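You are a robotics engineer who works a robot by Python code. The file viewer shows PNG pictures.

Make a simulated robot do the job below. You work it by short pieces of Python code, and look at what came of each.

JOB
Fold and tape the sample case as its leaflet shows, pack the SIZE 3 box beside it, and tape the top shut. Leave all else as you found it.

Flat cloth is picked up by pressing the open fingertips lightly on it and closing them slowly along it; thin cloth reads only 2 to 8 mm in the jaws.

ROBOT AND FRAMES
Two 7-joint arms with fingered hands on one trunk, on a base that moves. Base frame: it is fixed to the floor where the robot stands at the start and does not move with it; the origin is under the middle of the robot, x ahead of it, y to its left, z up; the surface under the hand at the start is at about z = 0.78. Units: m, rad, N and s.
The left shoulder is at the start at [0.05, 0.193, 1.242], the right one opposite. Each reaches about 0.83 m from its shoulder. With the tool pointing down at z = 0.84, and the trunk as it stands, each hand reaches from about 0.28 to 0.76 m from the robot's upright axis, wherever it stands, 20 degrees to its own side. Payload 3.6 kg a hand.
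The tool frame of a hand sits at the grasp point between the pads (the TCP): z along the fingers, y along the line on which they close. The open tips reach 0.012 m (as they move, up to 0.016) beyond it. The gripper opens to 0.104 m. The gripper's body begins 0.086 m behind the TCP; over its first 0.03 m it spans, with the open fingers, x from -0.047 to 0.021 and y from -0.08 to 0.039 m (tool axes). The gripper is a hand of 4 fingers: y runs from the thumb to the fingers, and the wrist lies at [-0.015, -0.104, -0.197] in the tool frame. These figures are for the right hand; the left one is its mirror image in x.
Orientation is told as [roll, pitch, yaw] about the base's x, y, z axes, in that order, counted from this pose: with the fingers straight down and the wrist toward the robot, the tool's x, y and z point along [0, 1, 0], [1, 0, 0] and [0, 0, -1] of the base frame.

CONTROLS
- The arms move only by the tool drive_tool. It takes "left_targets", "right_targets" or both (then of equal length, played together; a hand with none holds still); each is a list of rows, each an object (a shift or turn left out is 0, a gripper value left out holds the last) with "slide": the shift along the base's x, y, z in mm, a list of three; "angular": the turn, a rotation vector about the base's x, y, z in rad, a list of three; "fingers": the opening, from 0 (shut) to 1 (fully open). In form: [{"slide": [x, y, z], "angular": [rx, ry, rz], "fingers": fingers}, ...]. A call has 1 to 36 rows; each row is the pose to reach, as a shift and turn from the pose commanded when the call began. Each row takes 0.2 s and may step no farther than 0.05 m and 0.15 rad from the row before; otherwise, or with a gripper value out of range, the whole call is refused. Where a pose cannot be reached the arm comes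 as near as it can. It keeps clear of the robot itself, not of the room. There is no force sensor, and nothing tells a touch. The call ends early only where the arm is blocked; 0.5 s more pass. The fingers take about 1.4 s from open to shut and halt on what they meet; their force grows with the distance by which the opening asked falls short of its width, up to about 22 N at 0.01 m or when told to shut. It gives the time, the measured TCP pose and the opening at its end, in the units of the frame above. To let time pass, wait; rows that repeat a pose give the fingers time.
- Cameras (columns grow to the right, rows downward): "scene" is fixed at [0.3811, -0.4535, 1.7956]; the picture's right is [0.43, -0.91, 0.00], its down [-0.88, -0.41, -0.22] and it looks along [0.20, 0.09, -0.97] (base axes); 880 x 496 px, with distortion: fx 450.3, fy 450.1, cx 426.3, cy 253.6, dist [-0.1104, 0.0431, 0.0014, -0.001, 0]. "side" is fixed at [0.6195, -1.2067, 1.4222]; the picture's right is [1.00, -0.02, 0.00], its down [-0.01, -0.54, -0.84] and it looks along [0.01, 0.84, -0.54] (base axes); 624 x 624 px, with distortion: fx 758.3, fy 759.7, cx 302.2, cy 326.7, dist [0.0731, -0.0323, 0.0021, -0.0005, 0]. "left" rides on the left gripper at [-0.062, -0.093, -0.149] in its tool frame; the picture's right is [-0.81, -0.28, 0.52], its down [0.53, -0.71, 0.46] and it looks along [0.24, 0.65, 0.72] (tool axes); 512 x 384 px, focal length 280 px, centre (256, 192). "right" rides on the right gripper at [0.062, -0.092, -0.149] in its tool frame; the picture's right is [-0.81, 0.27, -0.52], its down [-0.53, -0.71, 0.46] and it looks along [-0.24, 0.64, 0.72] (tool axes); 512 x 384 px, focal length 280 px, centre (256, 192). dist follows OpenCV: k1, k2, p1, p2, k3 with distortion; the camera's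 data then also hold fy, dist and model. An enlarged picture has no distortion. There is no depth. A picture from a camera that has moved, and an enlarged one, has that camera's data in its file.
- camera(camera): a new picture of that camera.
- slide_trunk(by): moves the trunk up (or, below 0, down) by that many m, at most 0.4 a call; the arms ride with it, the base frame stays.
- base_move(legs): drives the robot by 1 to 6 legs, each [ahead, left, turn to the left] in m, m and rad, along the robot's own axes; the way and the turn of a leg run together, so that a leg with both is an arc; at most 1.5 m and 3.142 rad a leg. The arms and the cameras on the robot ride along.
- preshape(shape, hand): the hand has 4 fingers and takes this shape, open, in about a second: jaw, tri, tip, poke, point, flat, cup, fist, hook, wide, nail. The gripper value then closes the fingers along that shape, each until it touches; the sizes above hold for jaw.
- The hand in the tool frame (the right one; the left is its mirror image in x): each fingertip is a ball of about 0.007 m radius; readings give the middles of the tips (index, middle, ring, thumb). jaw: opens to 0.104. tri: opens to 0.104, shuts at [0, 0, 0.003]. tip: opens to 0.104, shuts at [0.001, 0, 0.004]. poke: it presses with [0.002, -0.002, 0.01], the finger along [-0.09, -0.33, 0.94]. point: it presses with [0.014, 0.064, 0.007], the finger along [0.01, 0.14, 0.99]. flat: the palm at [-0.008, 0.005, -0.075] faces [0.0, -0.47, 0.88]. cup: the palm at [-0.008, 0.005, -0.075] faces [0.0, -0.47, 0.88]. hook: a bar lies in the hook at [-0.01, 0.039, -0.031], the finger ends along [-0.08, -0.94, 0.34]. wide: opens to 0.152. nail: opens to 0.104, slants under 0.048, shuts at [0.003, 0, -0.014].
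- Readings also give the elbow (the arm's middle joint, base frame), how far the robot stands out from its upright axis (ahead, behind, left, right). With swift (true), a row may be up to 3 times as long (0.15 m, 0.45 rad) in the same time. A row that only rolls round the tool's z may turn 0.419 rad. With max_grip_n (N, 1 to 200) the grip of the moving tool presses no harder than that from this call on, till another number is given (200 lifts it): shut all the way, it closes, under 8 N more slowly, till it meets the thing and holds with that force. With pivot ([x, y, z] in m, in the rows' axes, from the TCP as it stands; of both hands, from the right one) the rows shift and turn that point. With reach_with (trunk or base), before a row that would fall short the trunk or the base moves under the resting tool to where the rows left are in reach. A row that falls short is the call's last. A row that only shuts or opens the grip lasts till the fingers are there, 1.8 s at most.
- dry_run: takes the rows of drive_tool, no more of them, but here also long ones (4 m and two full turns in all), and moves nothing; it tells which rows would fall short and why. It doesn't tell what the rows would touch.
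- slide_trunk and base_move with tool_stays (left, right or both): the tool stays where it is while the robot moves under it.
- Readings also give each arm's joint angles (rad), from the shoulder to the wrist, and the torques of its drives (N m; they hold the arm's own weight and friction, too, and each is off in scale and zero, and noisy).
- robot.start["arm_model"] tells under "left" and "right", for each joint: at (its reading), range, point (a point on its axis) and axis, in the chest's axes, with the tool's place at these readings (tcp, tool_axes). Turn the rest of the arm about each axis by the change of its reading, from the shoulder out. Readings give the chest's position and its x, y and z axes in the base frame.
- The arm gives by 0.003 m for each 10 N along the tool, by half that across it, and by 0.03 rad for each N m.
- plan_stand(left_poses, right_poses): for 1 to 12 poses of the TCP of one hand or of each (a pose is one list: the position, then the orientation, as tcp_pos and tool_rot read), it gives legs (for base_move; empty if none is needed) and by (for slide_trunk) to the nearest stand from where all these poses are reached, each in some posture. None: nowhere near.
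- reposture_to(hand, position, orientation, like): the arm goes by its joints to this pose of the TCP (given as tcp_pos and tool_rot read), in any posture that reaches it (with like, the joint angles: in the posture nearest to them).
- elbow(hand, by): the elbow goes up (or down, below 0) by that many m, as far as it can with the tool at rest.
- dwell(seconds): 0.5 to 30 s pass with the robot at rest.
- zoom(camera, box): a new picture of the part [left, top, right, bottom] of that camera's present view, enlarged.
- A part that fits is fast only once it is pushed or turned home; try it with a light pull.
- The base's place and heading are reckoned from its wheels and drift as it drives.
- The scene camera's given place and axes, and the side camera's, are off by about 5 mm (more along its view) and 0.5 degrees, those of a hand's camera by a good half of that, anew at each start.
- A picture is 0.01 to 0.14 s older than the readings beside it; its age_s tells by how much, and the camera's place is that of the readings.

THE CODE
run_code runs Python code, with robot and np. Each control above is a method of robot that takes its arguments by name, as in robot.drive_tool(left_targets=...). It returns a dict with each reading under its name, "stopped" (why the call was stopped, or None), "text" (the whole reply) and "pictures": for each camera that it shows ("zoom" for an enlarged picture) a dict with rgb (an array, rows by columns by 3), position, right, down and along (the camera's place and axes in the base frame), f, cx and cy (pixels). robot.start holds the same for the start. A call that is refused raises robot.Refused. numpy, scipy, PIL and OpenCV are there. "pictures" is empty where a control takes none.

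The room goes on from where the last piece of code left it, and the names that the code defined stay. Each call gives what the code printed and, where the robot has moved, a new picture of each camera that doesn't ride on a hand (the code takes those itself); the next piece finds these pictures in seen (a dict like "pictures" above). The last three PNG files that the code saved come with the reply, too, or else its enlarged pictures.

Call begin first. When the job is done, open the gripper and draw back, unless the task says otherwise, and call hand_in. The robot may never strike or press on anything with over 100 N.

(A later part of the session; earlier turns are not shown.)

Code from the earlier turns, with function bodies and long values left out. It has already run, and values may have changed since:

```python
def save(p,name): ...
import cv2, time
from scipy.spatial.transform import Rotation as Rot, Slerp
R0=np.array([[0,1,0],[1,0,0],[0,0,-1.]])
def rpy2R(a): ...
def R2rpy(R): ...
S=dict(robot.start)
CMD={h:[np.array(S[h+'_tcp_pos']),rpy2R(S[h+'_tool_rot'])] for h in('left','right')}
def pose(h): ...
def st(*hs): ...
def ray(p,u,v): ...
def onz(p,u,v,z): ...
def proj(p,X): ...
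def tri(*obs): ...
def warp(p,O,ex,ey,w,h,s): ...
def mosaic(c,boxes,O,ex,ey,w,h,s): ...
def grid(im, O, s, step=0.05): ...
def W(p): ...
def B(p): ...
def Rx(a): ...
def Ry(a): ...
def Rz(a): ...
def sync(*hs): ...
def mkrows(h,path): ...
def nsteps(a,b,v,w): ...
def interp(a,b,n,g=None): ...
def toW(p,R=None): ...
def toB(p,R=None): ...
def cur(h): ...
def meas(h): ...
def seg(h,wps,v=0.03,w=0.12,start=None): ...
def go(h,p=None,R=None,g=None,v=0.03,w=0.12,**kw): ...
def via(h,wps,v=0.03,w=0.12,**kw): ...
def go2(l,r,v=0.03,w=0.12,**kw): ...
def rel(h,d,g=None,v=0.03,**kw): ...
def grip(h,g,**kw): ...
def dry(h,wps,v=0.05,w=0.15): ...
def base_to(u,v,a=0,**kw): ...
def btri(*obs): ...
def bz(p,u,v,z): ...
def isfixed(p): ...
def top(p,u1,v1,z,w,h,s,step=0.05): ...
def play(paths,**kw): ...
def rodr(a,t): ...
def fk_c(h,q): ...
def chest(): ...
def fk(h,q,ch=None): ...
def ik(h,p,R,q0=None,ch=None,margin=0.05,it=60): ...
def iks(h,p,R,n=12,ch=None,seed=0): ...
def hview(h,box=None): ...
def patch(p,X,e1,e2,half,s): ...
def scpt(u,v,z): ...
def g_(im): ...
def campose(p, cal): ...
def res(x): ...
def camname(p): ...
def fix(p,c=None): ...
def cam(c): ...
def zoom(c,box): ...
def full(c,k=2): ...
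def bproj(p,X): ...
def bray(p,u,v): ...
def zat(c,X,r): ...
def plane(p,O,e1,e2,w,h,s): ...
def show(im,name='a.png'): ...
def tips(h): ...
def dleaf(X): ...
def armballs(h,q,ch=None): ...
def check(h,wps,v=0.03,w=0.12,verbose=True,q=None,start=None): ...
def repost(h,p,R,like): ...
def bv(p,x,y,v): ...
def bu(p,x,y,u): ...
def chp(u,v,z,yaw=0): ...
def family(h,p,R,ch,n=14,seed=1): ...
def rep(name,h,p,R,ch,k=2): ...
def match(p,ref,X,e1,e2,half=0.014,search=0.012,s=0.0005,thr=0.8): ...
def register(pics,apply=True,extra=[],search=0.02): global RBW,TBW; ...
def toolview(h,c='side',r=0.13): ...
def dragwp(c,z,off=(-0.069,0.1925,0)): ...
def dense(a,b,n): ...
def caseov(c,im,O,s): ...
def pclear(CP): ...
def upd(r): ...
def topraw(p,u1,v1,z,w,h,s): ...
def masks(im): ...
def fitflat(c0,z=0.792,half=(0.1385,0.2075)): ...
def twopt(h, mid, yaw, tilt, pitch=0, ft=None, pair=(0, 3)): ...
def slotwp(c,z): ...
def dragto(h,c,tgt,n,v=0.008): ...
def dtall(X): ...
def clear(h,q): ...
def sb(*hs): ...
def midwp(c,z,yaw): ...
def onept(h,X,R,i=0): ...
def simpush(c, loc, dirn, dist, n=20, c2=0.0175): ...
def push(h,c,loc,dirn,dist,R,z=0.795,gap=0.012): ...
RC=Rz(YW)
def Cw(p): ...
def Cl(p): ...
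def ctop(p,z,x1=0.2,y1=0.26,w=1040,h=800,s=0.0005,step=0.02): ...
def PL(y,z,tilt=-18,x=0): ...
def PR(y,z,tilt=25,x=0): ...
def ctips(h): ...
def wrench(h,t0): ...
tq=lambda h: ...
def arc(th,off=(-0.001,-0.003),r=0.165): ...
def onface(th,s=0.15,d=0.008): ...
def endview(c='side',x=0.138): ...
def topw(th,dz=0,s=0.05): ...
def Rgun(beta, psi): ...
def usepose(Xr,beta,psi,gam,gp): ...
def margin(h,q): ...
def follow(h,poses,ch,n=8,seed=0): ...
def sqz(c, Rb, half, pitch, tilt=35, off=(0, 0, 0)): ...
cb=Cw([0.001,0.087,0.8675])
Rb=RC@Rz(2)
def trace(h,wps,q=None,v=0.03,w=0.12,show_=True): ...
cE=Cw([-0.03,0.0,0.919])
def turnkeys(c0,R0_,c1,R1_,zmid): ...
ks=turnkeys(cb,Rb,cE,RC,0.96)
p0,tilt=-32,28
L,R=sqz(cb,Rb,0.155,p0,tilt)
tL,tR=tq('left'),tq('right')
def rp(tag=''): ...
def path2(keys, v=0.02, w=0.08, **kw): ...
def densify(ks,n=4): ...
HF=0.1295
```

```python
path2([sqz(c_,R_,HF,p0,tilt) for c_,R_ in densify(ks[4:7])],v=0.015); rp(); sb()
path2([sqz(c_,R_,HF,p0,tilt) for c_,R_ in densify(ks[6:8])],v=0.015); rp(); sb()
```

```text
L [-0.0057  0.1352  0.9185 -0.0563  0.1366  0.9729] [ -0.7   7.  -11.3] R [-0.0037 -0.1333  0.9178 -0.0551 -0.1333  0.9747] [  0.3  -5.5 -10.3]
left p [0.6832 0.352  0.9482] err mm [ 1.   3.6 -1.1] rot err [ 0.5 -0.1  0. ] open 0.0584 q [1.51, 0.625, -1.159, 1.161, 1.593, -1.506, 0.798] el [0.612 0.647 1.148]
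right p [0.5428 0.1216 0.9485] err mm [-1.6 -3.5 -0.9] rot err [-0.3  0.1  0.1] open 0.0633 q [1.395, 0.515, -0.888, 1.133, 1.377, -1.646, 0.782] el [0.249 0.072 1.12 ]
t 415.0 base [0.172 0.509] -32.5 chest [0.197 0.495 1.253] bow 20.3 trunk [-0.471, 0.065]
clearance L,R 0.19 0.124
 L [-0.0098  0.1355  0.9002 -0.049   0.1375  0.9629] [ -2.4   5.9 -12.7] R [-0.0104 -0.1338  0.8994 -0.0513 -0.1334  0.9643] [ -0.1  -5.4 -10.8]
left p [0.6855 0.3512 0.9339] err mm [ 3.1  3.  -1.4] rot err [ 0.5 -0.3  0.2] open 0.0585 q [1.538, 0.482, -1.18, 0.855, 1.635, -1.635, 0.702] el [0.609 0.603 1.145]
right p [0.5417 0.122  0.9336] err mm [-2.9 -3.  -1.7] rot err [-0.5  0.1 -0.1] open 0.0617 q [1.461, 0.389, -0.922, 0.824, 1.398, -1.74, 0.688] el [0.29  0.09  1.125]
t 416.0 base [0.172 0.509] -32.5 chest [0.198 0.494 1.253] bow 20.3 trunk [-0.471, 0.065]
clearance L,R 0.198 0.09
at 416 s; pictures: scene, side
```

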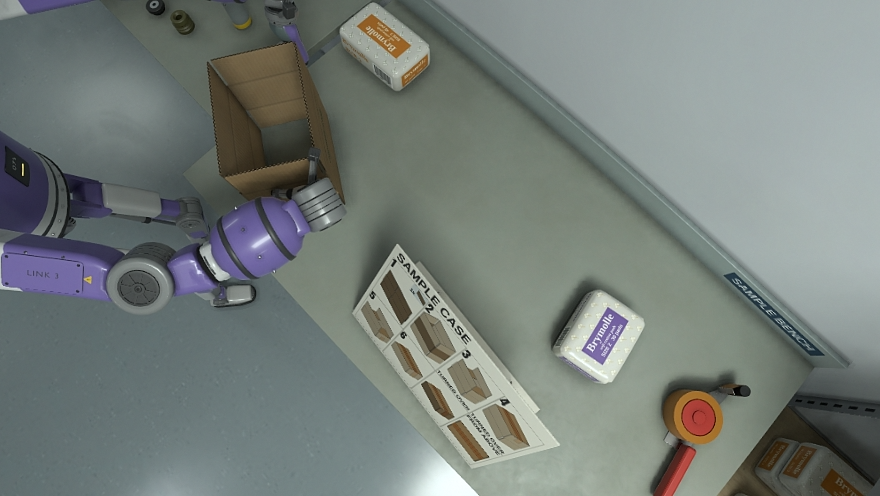

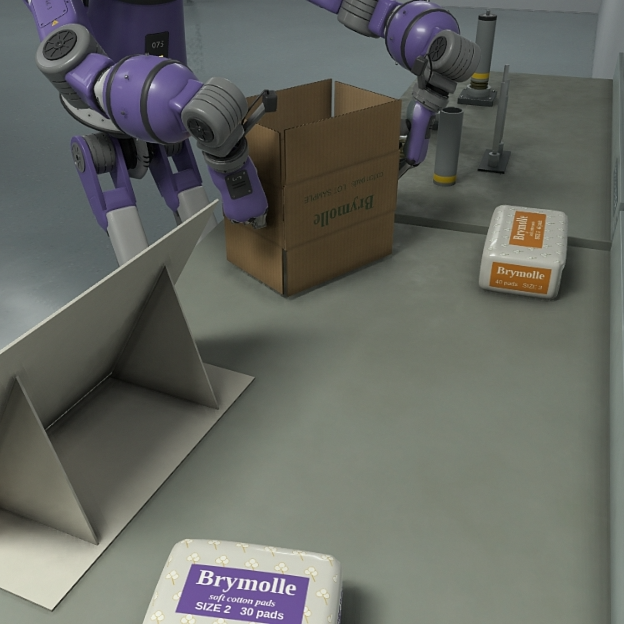

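```python
cE2=cE+[0,0,0.002]; path2([sqz(cE2,RC@Ry(90),HF,p0,tilt)],v=0.004); rp()
path2([sqz(cE2,RC@Ry(90),0.138,p0,tilt)],v=0.003); path2([sqz(cE2,RC@Ry(90),0.16,p0,tilt)],v=0.01)
path2([sqz(cE2+[0,0,0.02],RC@Ry(55),0.175,p0,tilt),sqz(cE2+[0,0,0.06],RC@Ry(32),0.20,p0,tilt)],v=0.03,w=0.12); sb()
p=zat('scene',Cw([-0.03,0,0.95]),0.2); show(ctop(p,1.056,0.1,0.18,720,520),'a.png'); show(zat('side',Cw([-0.03,0,0.92]),0.2),'b.png')
```

```text
L [-0.0107  0.1357  0.8922 -0.0518  0.1375  0.9546] [-1.   7.2 -6.6] R [-0.0096 -0.1343  0.8935 -0.0478 -0.1338  0.9559] [ 0.8 -7.3 -6. ]
left p [0.718  0.4106 0.9848] err mm [0.6 1.2 0.7] rot err [ 0.2 -0.2  0.1] open 0.0616 q [1.253, 1.192, -1.072, 1.929, 1.155, -0.744, 0.92] el [0.565 0.819 1.171]
right p [0.5041 0.0657 0.985 ] err mm [-1.1 -0.6  0.6] rot err [ 0.   0.  -0.1] open 0.0622 q [0.984, 1.042, -0.693, 1.915, 1.098, -0.923, 0.822] el [0.067 0.035 1.119]
t 422.0 base [0.172 0.509] -32.5 chest [0.196 0.495 1.252] bow 20.2 trunk [-0.471, 0.065]
clearance L,R 0.183 0.12
at 422 s; pictures: scene, side, a.png, b.png
```

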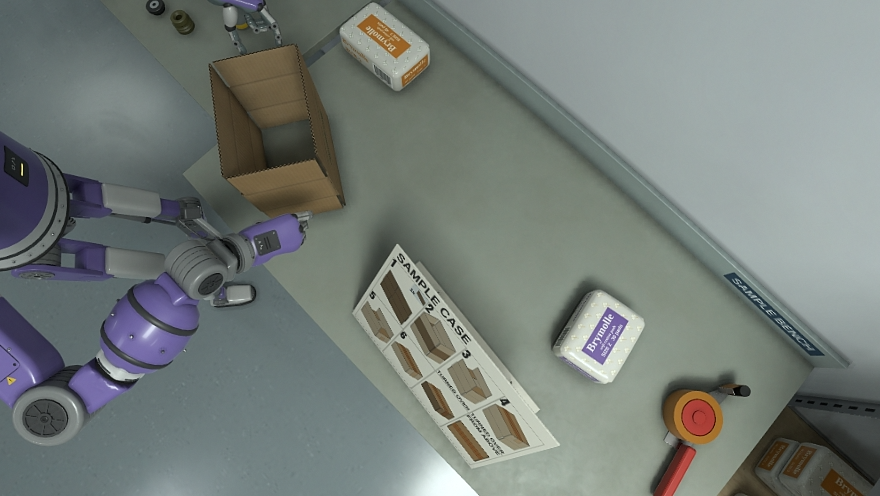

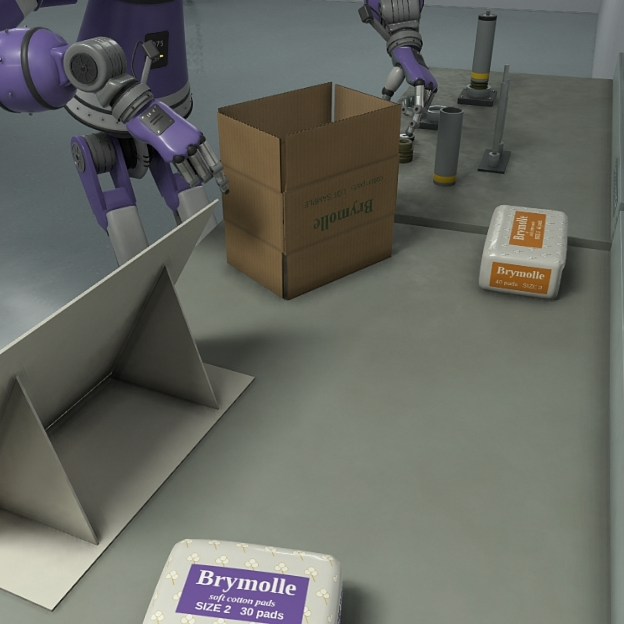

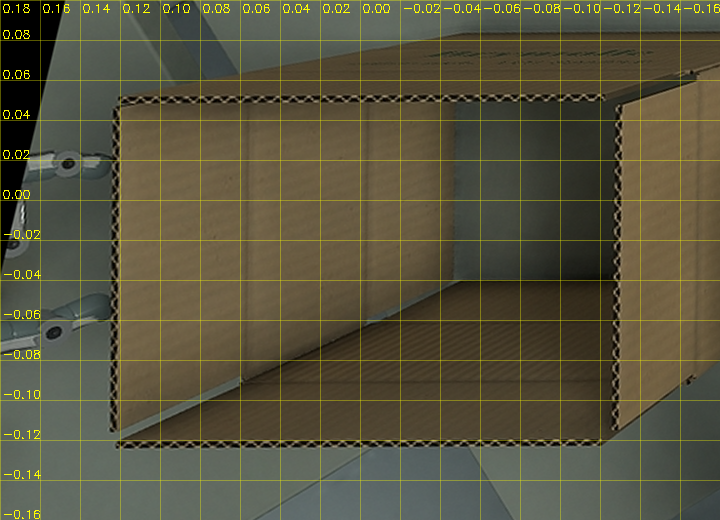

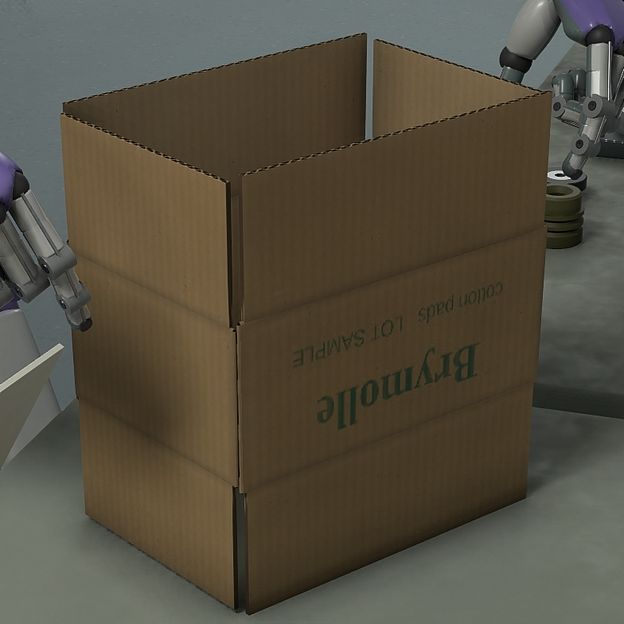

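```python
grip('left',0.42); grip('right',0.42); FTL=np.array(S['left_fingertips']); FTR=np.array(S['right_fingertips'])
cB=Cw([-0.0345,0.0,0]); RBx=RC@Rz(0.2); ZH=0.9695
def flapw(h,a,tilt,s=0.06,d=0.009,half=0.125,zh=None,R=None,c=None,x=0):
    sg=1 if h=='left' else -1; t=np.radians(a); R=RBx if R is None else R; c=cB if c is None else c; zh=ZH if zh is None else zh
    p,Rt=twopt(h,[x,sg*(half-s*np.sin(t)+d*np.cos(t)),zh+s*np.cos(t)+d*np.sin(t)],0,-sg*tilt,ft=FTL if h=='left' else FTR)
    return c+R@p,R@Rt
both=lambda *a,**k:(flapw('left',*a,**k),flapw('right',*a,**k))
K=[both(0,25,d=0.03),both(0,25,d=0.012)]+[both(a,25-a/15) for a in range(8,80,8)]
trace('left',[K[0][0],K[5][0],K[-1][0]]); trace('right',[K[0][1],K[5][1],K[-1][1]])
path2(K[:1],v=0.03); path2(K[1:2],v=0.008); tL,tR=tq('left'),tq('right'); rp()
path2(K[2:6],v=0.008); rp(); show(zat('side',Cw([-0.03,0,0.95]),0.2),'a.png')
path2(K[6:],v=0.008); rp(); show(zat('side',Cw([-0.03,0,0.95]),0.2),'b.png'); show(cam('left'),'c.png')
```

```text
l [ 1.37  1.1  -1.04  2.05  1.05 -0.98  1.1 ] err 0.0 step 0.08 clear 0.224
   l [ 1.4   0.94 -1.08  2.07  0.9  -1.12  1.24] err 0.0 step 0.08 clear 0.208
   l [ 1.38  0.83 -1.14  2.05  0.76 -1.18  1.3 ] err 0.0 step 0.07 clear 0.187
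   r [ 1.15  0.94 -0.72  2.02  1.01 -1.18  0.98] err 0.0 step 0.09 clear 0.165
   r [ 1.21  0.78 -0.81  2.04  0.85 -1.3   1.1 ] err 0.0 step 0.08 clear 0.208
   r [ 1.2   0.69 -0.89  2.01  0.72 -1.33  1.14] err 0.0 step 0.07 clear 0.234
 L [-0.0058  0.1376  1.0277 -0.0643  0.1374  1.0278] [0. 0. 0.] R [-0.0049 -0.1378  1.0288 -0.063  -0.1381  1.0289] [0. 0. 0.]
 L [-0.0057  0.104   1.0261 -0.0646  0.1048  1.0262] [ 0.6  4.5 -0.6] R [-0.0054 -0.1039  1.0261 -0.0645 -0.1045  1.0262] [ 0.2 -5.6  1.2]
 L [-0.0071  0.072   0.9999 -0.0635  0.0712  0.9981] [-0.1  1.3  2.7] R [-0.0045 -0.0717  0.9974 -0.0634 -0.0682  0.9997] [-0.2 -3.1  3.2]
at 431 s; pictures: scene, side, a.png, b.png, c.png
```

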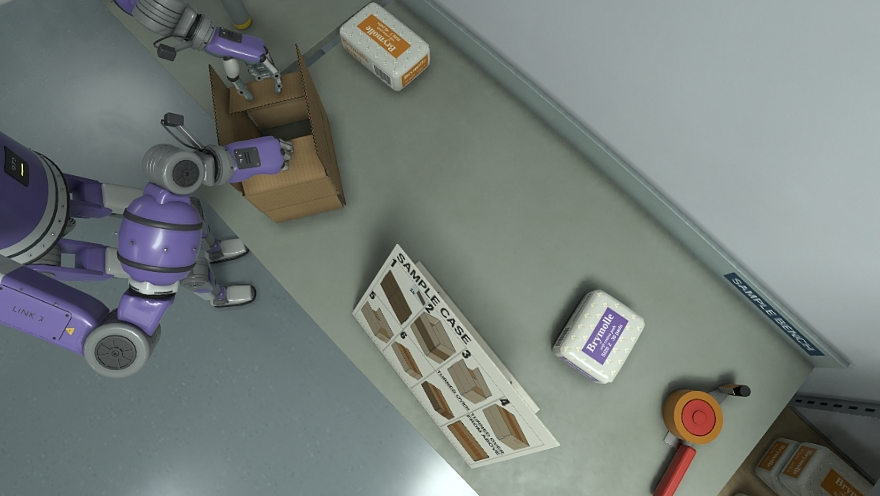

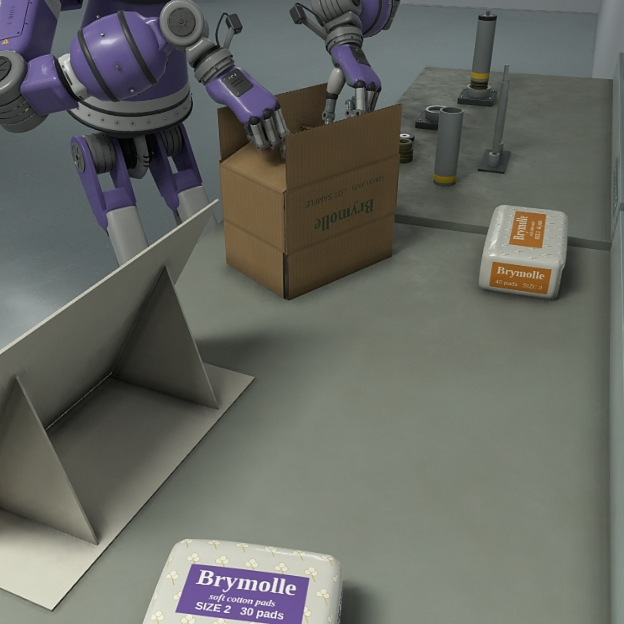

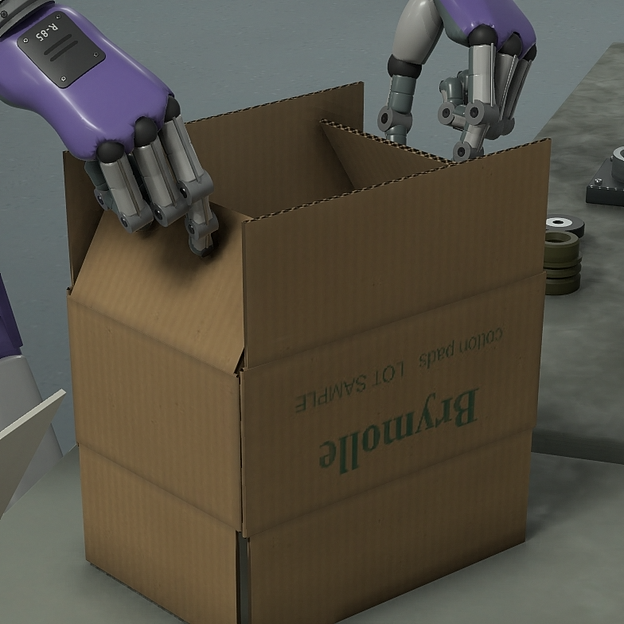

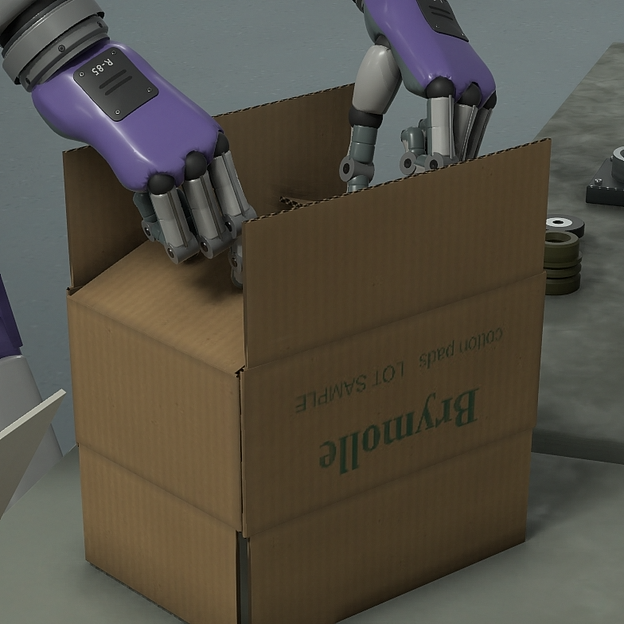

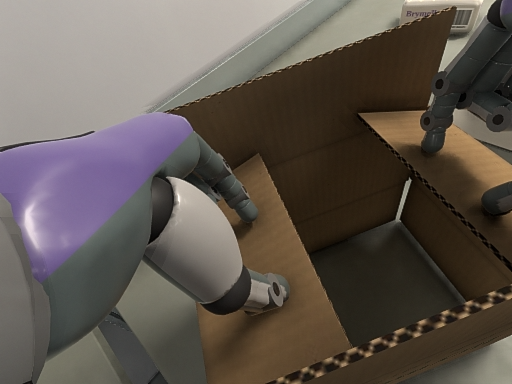

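```python
path2([both(80,19),both(88,18)],v=0.008); rp()
via('right',[flapw('right',a,20) for a in (75,62,50)]+[flapw('right',45,25,d=0.03),(Cw([-0.035,-0.22,1.06]),RC@Rx(25)@R0)],v=0.015)
via('left',[flapw('left',90,2)],v=0.008,w=0.06); rp()
via('left',[flapw('left',a,0) for a in (98,106,114,120)],v=0.006); rp(); show(cam('right'),'a.png')
via('left',[flapw('left',a,0) for a in (110,100,90)]+[flapw('left',80,0,d=0.03)],v=0.01); rp(); p=full('right'); show(p,'b.png')
```

```text
L [-0.0068  0.0655  0.984  -0.0641  0.0664  0.9822] [0.6 0.8 2.3] R [-0.0059 -0.0642  0.9822 -0.0636 -0.0646  0.9826] [ 0.4 -0.5  3.9]
 L [-0.0075  0.0643  0.9811 -0.0639  0.0647  0.9801] [ 1.6 -2.7 -1.9] R [-0.0067 -0.2191  1.0564 -0.0651 -0.2187  1.0558] [ 1.   1.  -0.5]
 L [-0.0073  0.0684  0.9492 -0.064   0.0693  0.9481] [ 0.9 -1.6  0.6] R [-0.0069 -0.2191  1.0563 -0.0652 -0.2186  1.0557] [ 1.2  1.3 -0.8]
 L [-0.0063  0.0704  1.0104 -0.0641  0.0716  1.009 ] [ 3.1 -1.8 -5.7] R [-0.0067 -0.2191  1.0564 -0.0651 -0.2187  1.0558] [ 1.   1.2 -0.6]
at 442 s; pictures: scene, side, a.png, b.png
```

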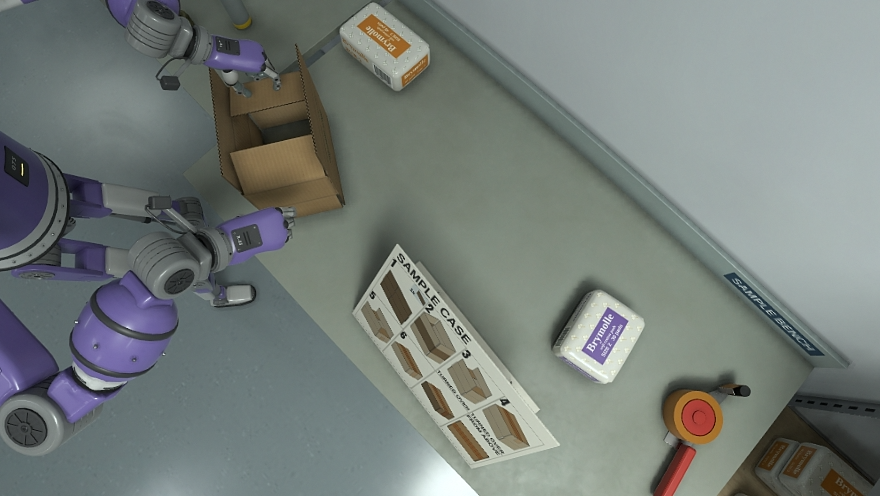

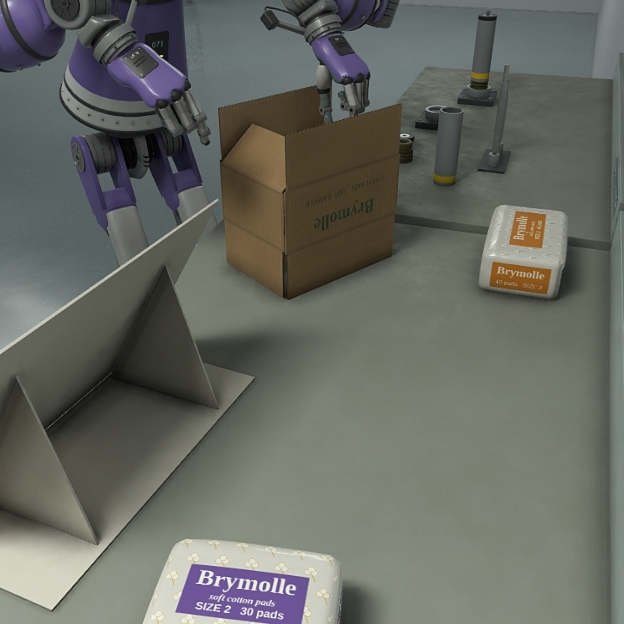

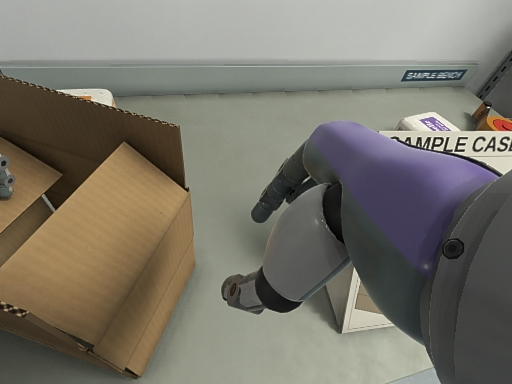

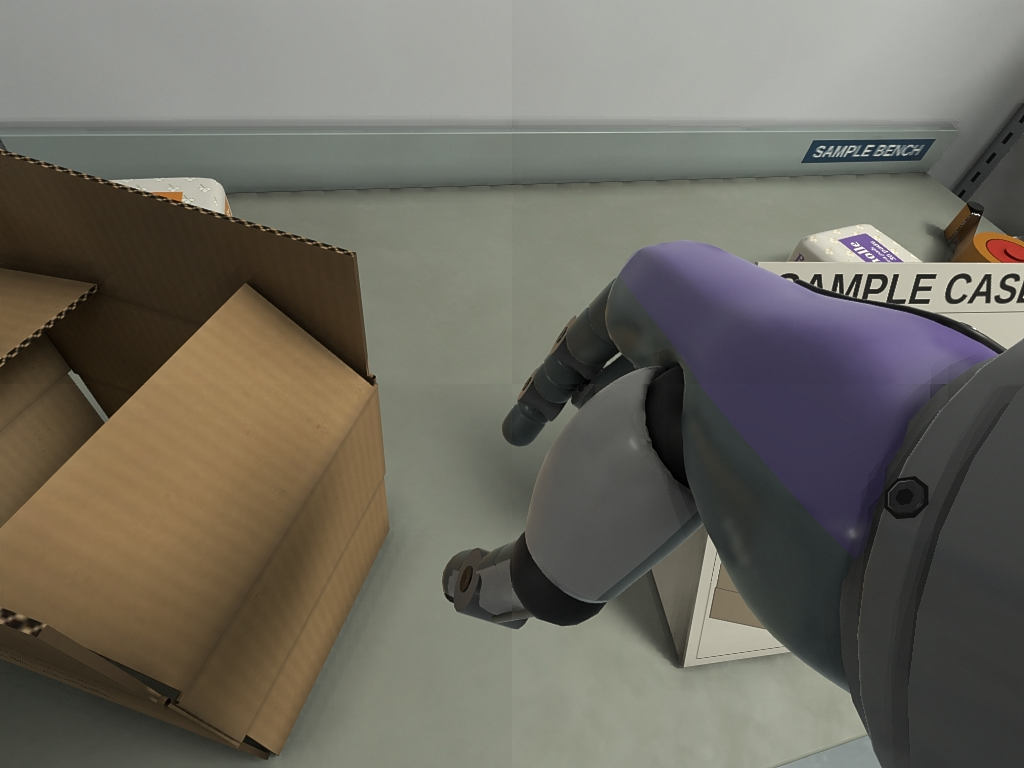

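```python
def boxpt(p,u,v,axis,val):
    o,d=bray(p,u,v); o=RBx.T@(o-cB); d=RBx.T@d; return (o+d*(val-o[axis])/d[axis]).round(4)
for uv,sg in (((247,284),-1),((97,285),1)):
    X=boxpt(p,*uv,0,0.081); print(X,np.degrees(np.arctan2(0.125-sg*X[1],X[2]-ZH)))
print(boxpt(p,372,380,0,0.083))
```

```text
[ 0.081  -0.0654  1.0272] 45.92798347769015
[0.081  0.0366 0.9894] 77.31344754591363
[ 0.083  -0.1281  0.9794]
at 442 s; pictures: none, as the robot has not moved
```

```python
via('left',[flapw('left',a,0) for a in (80,90,100,108)],v=0.008); upd(robot.dwell(seconds=20))
via('left',[flapw('left',a,0) for a in (100,90)]+[flapw('left',80,0,d=0.03)],v=0.01)
def angline(p,sg,a_list=range(30,130,10),x=0.081):
    im=p['rgb'].copy()
    for a in a_list:
        t=np.radians(a); X=cB+RBx@[x,sg*(0.125-0.087*np.sin(t)),ZH+0.087*np.cos(t)]; uv=bproj(p,X).astype(int); cv2.circle(im,tuple(map(int,uv)),2,(255,255,0),-1); cv2.putText(im,str(a),(int(uv[0])+4,int(uv[1])),0,0.4,(255,255,0))
    return im
p=zoom('right',[0,80,160,200]); show(angline(p,1))
```

```text
at 466 s; pictures: scene, side, a.png
```

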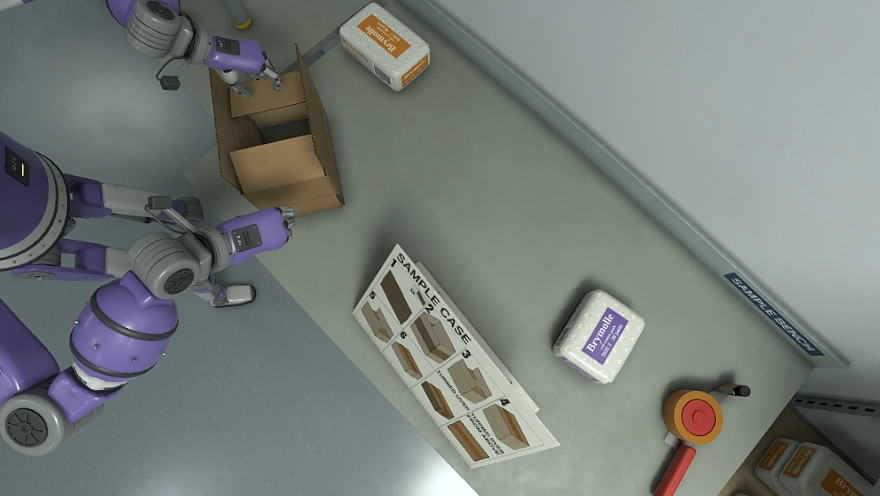

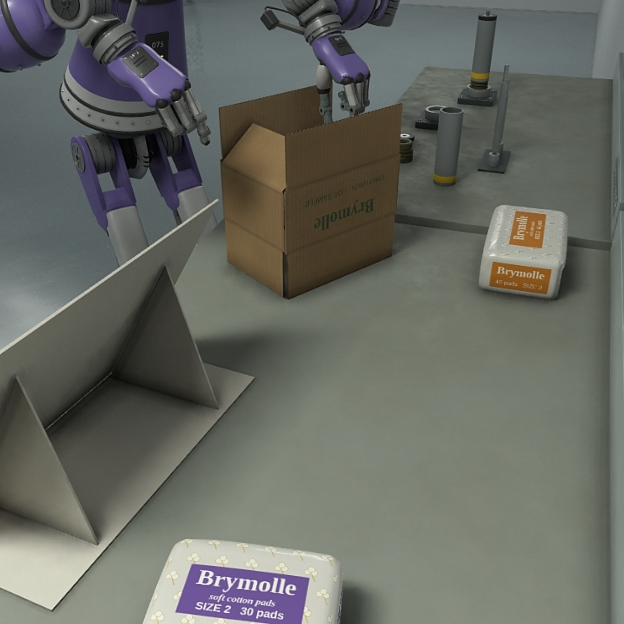

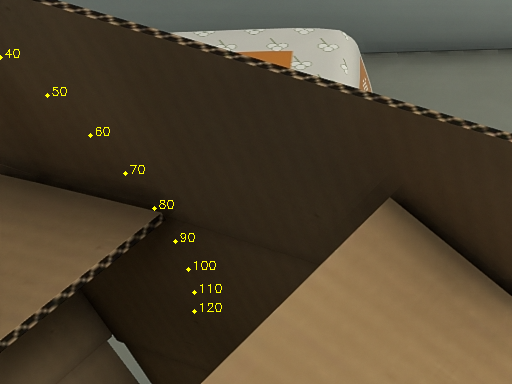

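```python
via('left',[flapw('left',a,0) for a in (82,90,100,108)],v=0.008); upd(robot.dwell(seconds=30)); upd(robot.dwell(seconds=30))
via('left',[flapw('left',a,0) for a in (100,90)]+[flapw('left',80,0,d=0.03)],v=0.01)
p=zoom('right',[0,80,160,200]); show(angline(p,1))
```

```text
at 530 s; pictures: scene, side, a.png
```

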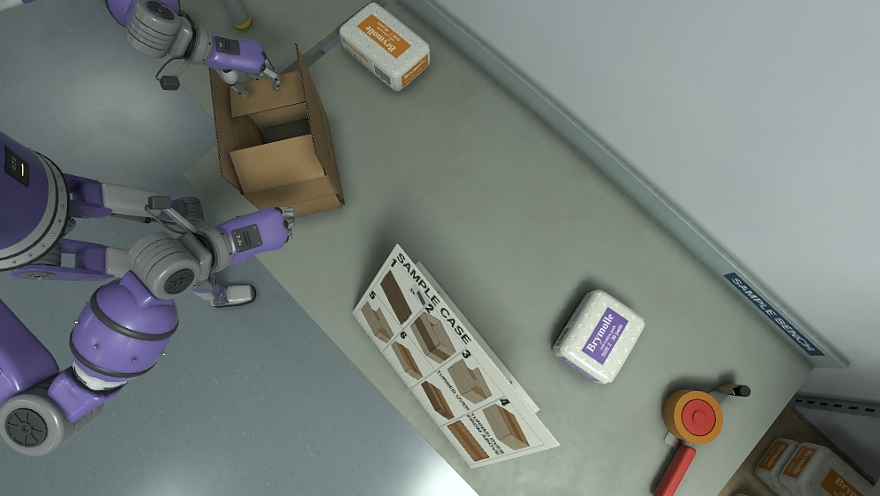

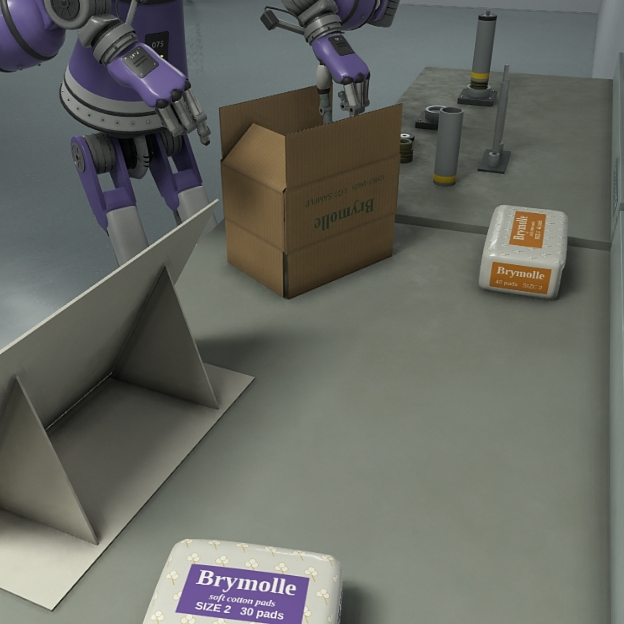

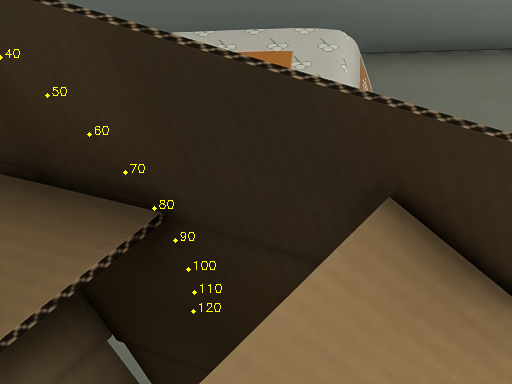

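```python
via('left',[flapw('left',a,0) for a in (82,90,100,108,116)],v=0.008); upd(robot.dwell(seconds=15))
via('left',[flapw('left',a,0) for a in (105,95)]+[flapw('left',85,0,d=0.03)],v=0.01)
p=zoom('right',[0,80,160,200]); show(angline(p,1))
via('left',[(Cw([-0.035,0.12,1.06]),RC@Rx(-15)@R0),(Cw([-0.035,0.22,1.06]),RC@Rx(-25)@R0)])
via('right',[flapw('right',45,20,d=0.03)]); via('right',[flapw('right',a,t) for a,t in ((48,20),(60,16),(72,10),(84,3),(95,0),(106,0),(116,0))],v=0.008); upd(robot.dwell(seconds=15))
via('right',[flapw('right',a,0) for a in (105,95)]+[flapw('right',85,0,d=0.03)],v=0.01)
via('right',[(Cw([-0.035,-0.12,1.06]),RC@Rx(15)@R0),(Cw([-0.035,-0.22,1.06]),RC@Rx(25)@R0)])
show(angline(zoom('left',[330,60,512,200]),-1),'b.png'); show(ctop(zat('scene',Cw([-0.03,0,0.95]),0.2),0.971,0.1,0.18,720,520),'c.png')
```

```text
at 575 s; pictures: scene, side, a.png, b.png, c.png
```

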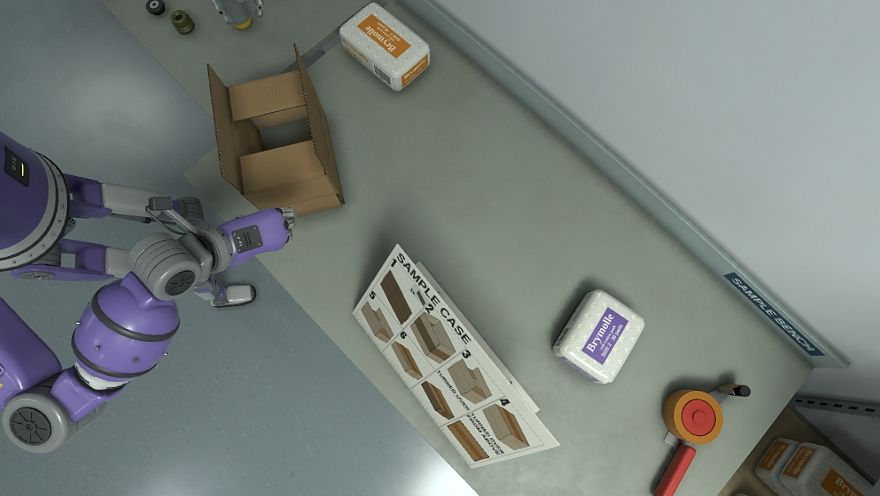

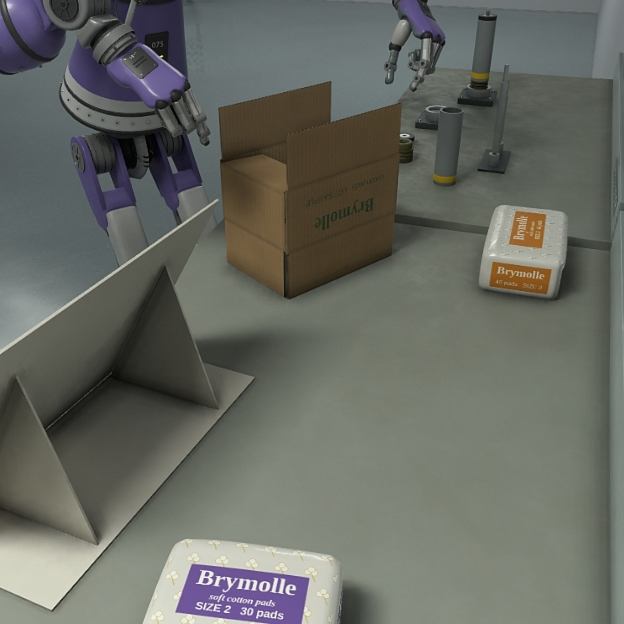

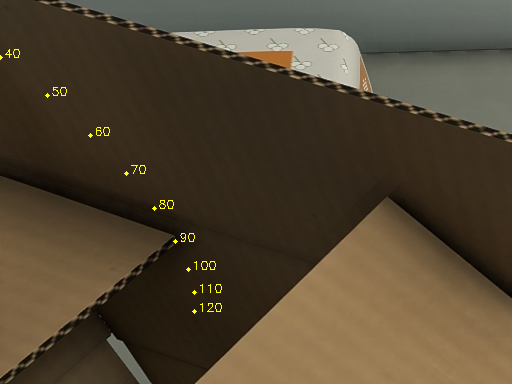

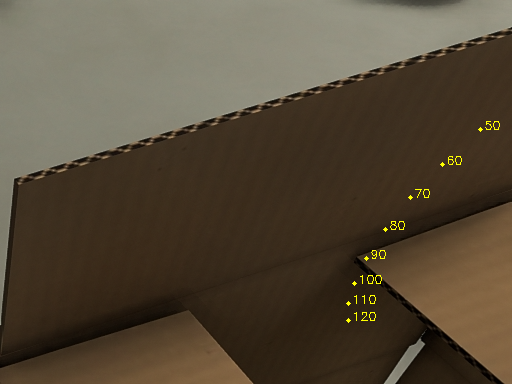

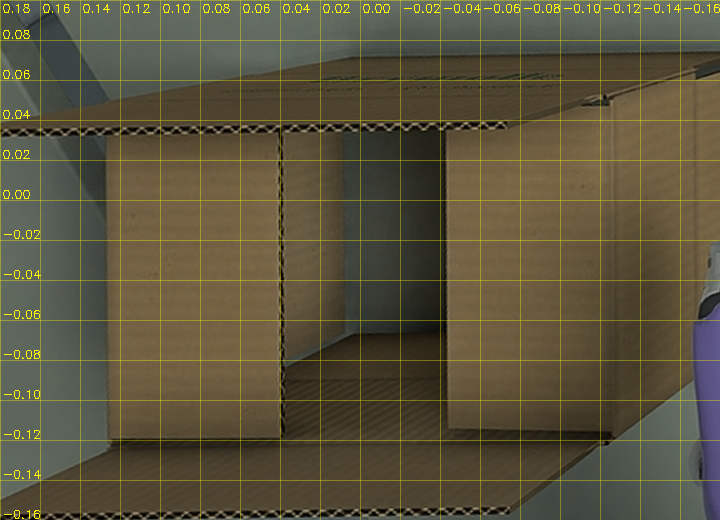

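```python
grip('left',0.6); grip('right',0.6); FTL=np.array(S['left_fingertips']); FTR=np.array(S['right_fingertips'])
c0=Cw([-0.035,0,0.92]); Ra=RC@Rz(0.8); Rb=Rz(13)
K=[sqz(c0,Ra,0.16,0,25)]+[sqz(c0+[0,0,0.01],Rz(a),0.1295,0,25) for a in (-31,-10,13)]+[sqz(c0,Rb,0.16,0,25)]
trace('left',[k[0] for k in K]); trace('right',[k[1] for k in K])
```

```text
l [ 1.11  1.05 -1.06  1.95  0.81 -0.79  1.14] err 0.0 step 0.1 clear 0.159
   l [ 1.13  0.98 -1.06  1.98  0.75 -0.88  1.2 ] err 0.0 step 0.05 clear 0.172
   l [ 0.98  0.93 -1.02  2.25  0.33 -1.3   1.74] err 0.0 step 0.17 clear 0.193
   l [ 0.92  0.65 -1.1   2.35  0.03 -1.88  2.06] err 0.0 step 0.15 clear 0.169
   l [ 0.85  0.74 -1.11  2.42 -0.   -1.84  2.09] err 0.0 step 0.05 clear 0.182
   r [ 0.91  0.88 -0.74  1.89  0.85 -0.94  0.89] err 0.0 step 0.08 clear 0.15
   r [ 0.94  0.82 -0.75  1.93  0.78 -1.02  0.96] err 0.0 step 0.04 clear 0.174
   r [ 1.16  0.7  -0.84  1.52  1.27 -0.97  0.27] err 0.0 step 0.18 clear 0.147
   r [ 1.41  0.39 -0.86  0.87  1.57 -1.21 -0.45] err 0.0 step 0.21 clear 0.093
   r [ 1.49  0.29 -0.84  0.54  1.6  -1.24 -0.67] err 0.0 step 0.19 clear 0.061
at 577 s; pictures: scene, side
```

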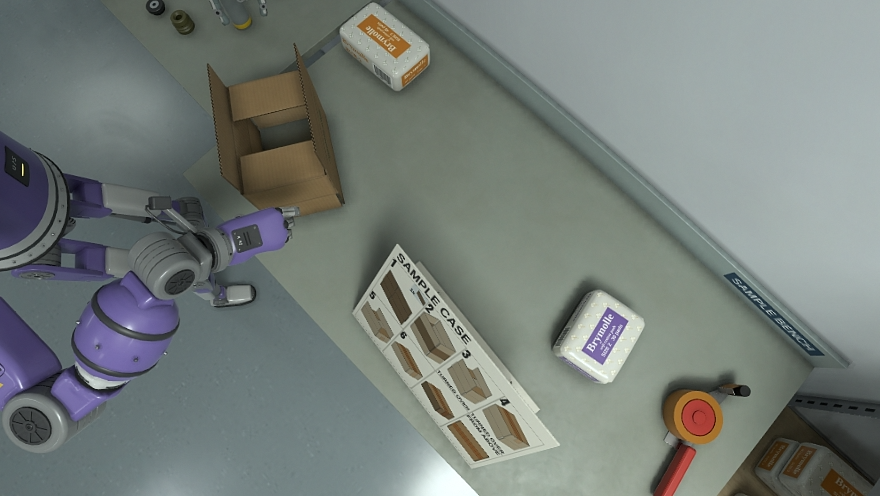

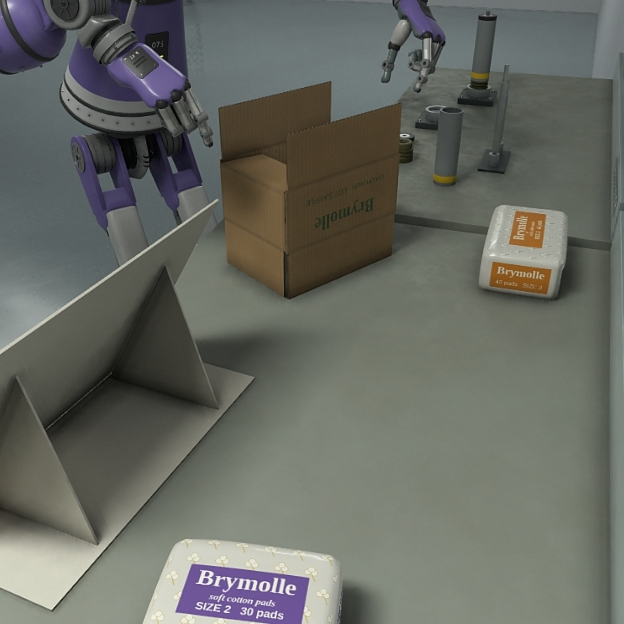

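```python
pp=-8
path2([sqz(c0+[0,0,0.08],Ra,0.18,pp,25),sqz(c0,Ra,0.16,pp,25)],v=0.03); path2([sqz(c0,Ra,0.142,pp,25)],v=0.01); tL,tR=tq('left'),tq('right')
path2([sqz(c0,Ra,0.130,pp,25)],v=0.004); rp()
c1=c0+[0.005,0.005,0]
path2([sqz(c0+[0,0,0.01],Ra,0.130,pp,25)]+[sqz(c0+(c1-c0)*t+[0,0,0.01],Rz(-31+44*t),0.130,pp,25) for t in np.linspace(0,1,12)[1:]],v=0.012); rp()
path2([sqz(c1,Rb,0.130,pp,25)],v=0.004); path2([sqz(c1,Rb,0.138,pp,25)],v=0.003); path2([sqz(c1,Rb,0.15,pp,25)],v=0.01); sb()
path2([sqz(c1+[0,0,0.03],Rb,0.16,pp,20)],v=0.02)
```

```text
L [ 0.0015  0.1352  0.9251 -0.0766  0.1349  0.9134] [1.5 5.1 0. ] R [ 0.0049 -0.1345  0.9248 -0.071  -0.1359  0.9139] [-0.1 -6.7  1.3]
 L [-0.1019  0.1308  0.9322 -0.1541  0.0797  0.9216] [ 3.5  5.2 -6.6] R [ 0.0856 -0.0618  0.9343  0.0354 -0.1128  0.9239] [ 6.5 -5.8 -6.2]
left p [0.5768 0.3939 0.9223] err mm [-0.6  0.4 -1. ] rot err [ 0.1 -0.3  0.1] open 0.0653 q [0.749, 0.66, -1.084, 2.384, -0.258, -1.861, 1.955] el [0.503 0.729 1.01 ]
right p [0.6453 0.0995 0.9236] err mm [-0.4  0.9  0.3] rot err [ 0.1 -0.2 -0.2] open 0.0621 q [1.377, 0.391, -0.833, 0.785, 1.698, -1.121, -0.658] el [0.279 0.097 1.109]
t 586.5 base [0.172 0.509] -32.5 chest [0.196 0.495 1.252] bow 20.2 trunk [-0.471, 0.065]
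clearance L,R 0.195 0.073
at 587 s; pictures: scene, side
```

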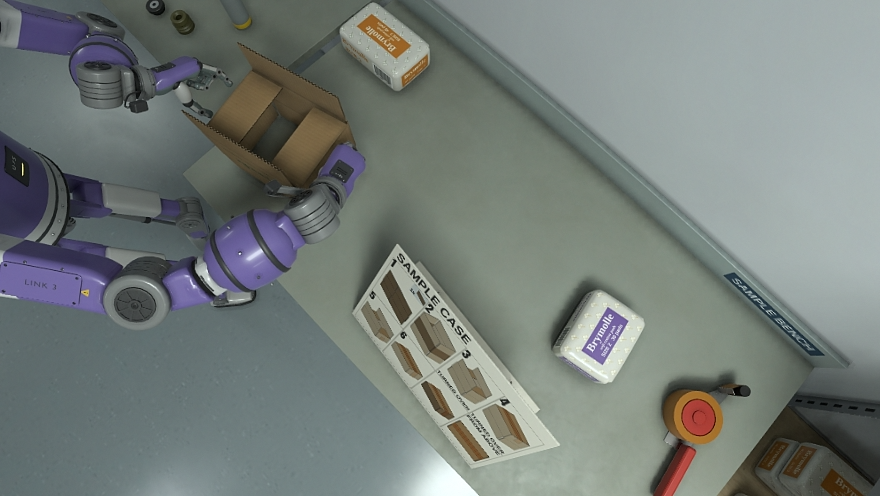

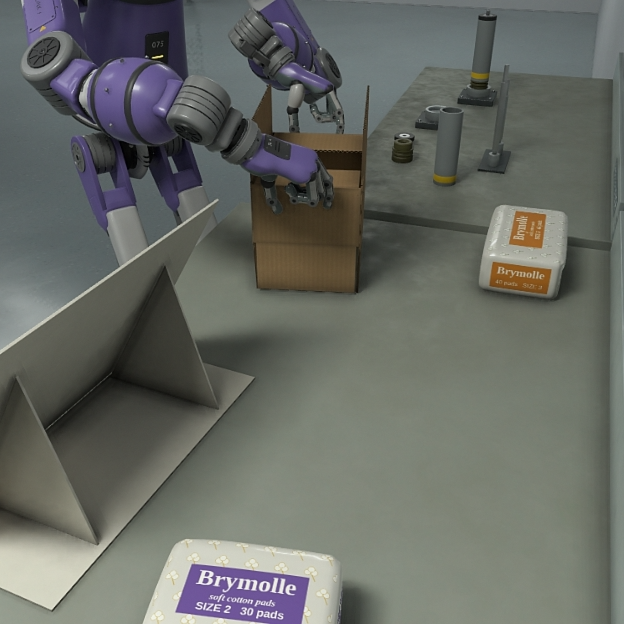

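```python
cB=np.r_[c1[:2],0]; RBx=Rz(13); ZL=0.9725
def Bw(p): return cB+RBx@np.array(p,float)
def Bl(p): return RBx.T@(np.array(p)-cB)
def lflap(h,a,tilt,s=0.06,d=0.009,x=0): return flapw(h,a,tilt,s,d,half=0.0855,zh=ZL,R=RBx@Rz(-90),x=x)
wl=[(Bw([0.04,0.21,0.97]),Rz(-10)@Rx(-20)@R0),(Bw([0.14,0.17,1.0]),Rz(-45)@Rx(-20)@R0),(Bw([0.16,0.06,1.03]),Rz(-70)@Rx(-25)@R0),lflap('left',0,25,d=0.05)]
wr=[(Bw([-0.06,-0.19,0.99]),Rz(-10)@Rx(20)@R0),(Bw([-0.15,-0.16,1.02]),Rz(-45)@Rx(20)@R0),(Bw([-0.16,-0.08,1.03]),Rz(-70)@Rx(20)@R0),lflap('right',0,20,d=0.05)]
trace('left',wl+[lflap('left',45,22),lflap('left',90,22)]); trace('right',wr+[lflap('right',45,22),lflap('right',90,22)])
```

```text
l [ 0.45  0.9  -0.32  2.48  0.47 -1.5   1.35] err 0.017 step 0.22 clear 0.201
   l [ 0.82  1.   -0.35  1.93  1.23 -1.19  0.42] err 0.0 step 0.19 clear 0.178
   l [ 1.34  0.59 -0.56  1.22  1.44 -1.44 -0.2 ] err 0.0 step 0.22 clear 0.172
   l [ 1.48  0.41 -0.62  0.98  1.42 -1.45 -0.32] err 0.0 step 0.09 clear 0.2
   l [ 1.31  0.46 -0.67  1.46  1.32 -1.38 -0.01] err 0.0 step 0.19 clear 0.171
   l [ 1.21  0.46 -0.7   1.52  1.27 -1.31  0.01] err 0.0 step 0.05 clear 0.164
   r [ 1.4   0.72 -0.93  1.34  1.4  -1.06  0.14] err 0.0 step 0.18 clear 0.096
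   r [ 1.25  1.07 -0.9   2.04  0.89 -1.18  1.23] err 0.0 step 0.2 clear 0.116
   r [ 1.27  0.88 -0.97  2.37  0.58 -1.8   1.88] err 0.0 step 0.19 clear 0.2
   r [ 1.78  0.64 -1.55  2.41  0.79 -1.97  2.52] err 0.0 step 0.29 clear 0.277
   r [ 1.77  0.44 -1.57  2.1   0.72 -1.86  2.47] err 0.0 step 0.1 clear 0.278
   r [ 1.72  0.38 -1.63  1.98  0.64 -1.78  2.47] err 0.0 step 0.06 clear 0.28
at 587 s; pictures: none, as the robot has not moved
```

```python
wl[0]=(Bw([0.09,0.19,0.95]),Rz(-10)@Rx(-20)@R0); wr[-1]=lflap('right',0,15,d=0.04)
assert check('left',wl) and check('right',wr)
path2(list(zip(wl,wr)),v=0.03,w=0.12); sb()
def btop(p,z,x1=0.14,y1=0.18,w=720,h=560,s=0.0005,step=0.02): return grid(plane(p,Bw([x1,y1,z]),RBx@[0,-1,0],RBx@[-1,0,0],w,h,s),(x1,y1),s,step)
def bend(p,y,x1=-0.16,z1=1.1,w=640,h=680,s=0.0005): 
    im=plane(p,Bw([x1,y,z1]),RBx@[1,0,0],[0,0,-1],w,h,s); return grid(im,(z1,-x1),s,0.02)
show(btop(zat('scene',Bw([0,0,0.98]),0.18),1.0575),'a.png'); show(bend(zat('side',Bw([0,-0.127,0.94]),0.19),-0.1265),'b.png')
```

```text
left worst (0.05, 'j4 row 0') fails [] leaf 0.172 q_end [ 1.5   0.43 -0.69  0.98  1.48 -1.41 -0.32] elbow [0.61 0.6  1.14]
right worst (0.03, 'j6 row 14') fails [] leaf 0.096 q_end [ 1.84  0.57 -1.58  2.32  0.89 -1.97  2.49] elbow [0.27 0.05 1.22]
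left p [0.7452 0.2767 1.0363] err mm [-0.1  0.3  0.5] rot err [ 0.1  0.  -0. ] open 0.0653 q [1.491, 0.428, -0.663, 0.984, 1.461, -1.431, -0.318] el [0.605 0.593 1.141]
right p [0.4886 0.2169 1.0355] err mm [-0.5  0.  -0.4] rot err [-0.1 -0.3 -0. ] open 0.0622 q [1.792, 0.567, -1.527, 2.32, 0.857, -2.011, 2.466] el [0.267 0.055 1.209]
t 591.3 base [0.172 0.509] -32.5 chest [0.197 0.493 1.25 ] bow 20.4 trunk [-0.471, 0.065]
clearance L,R 0.199 0.276
at 591 s; pictures: scene, side, a.png, b.png
```

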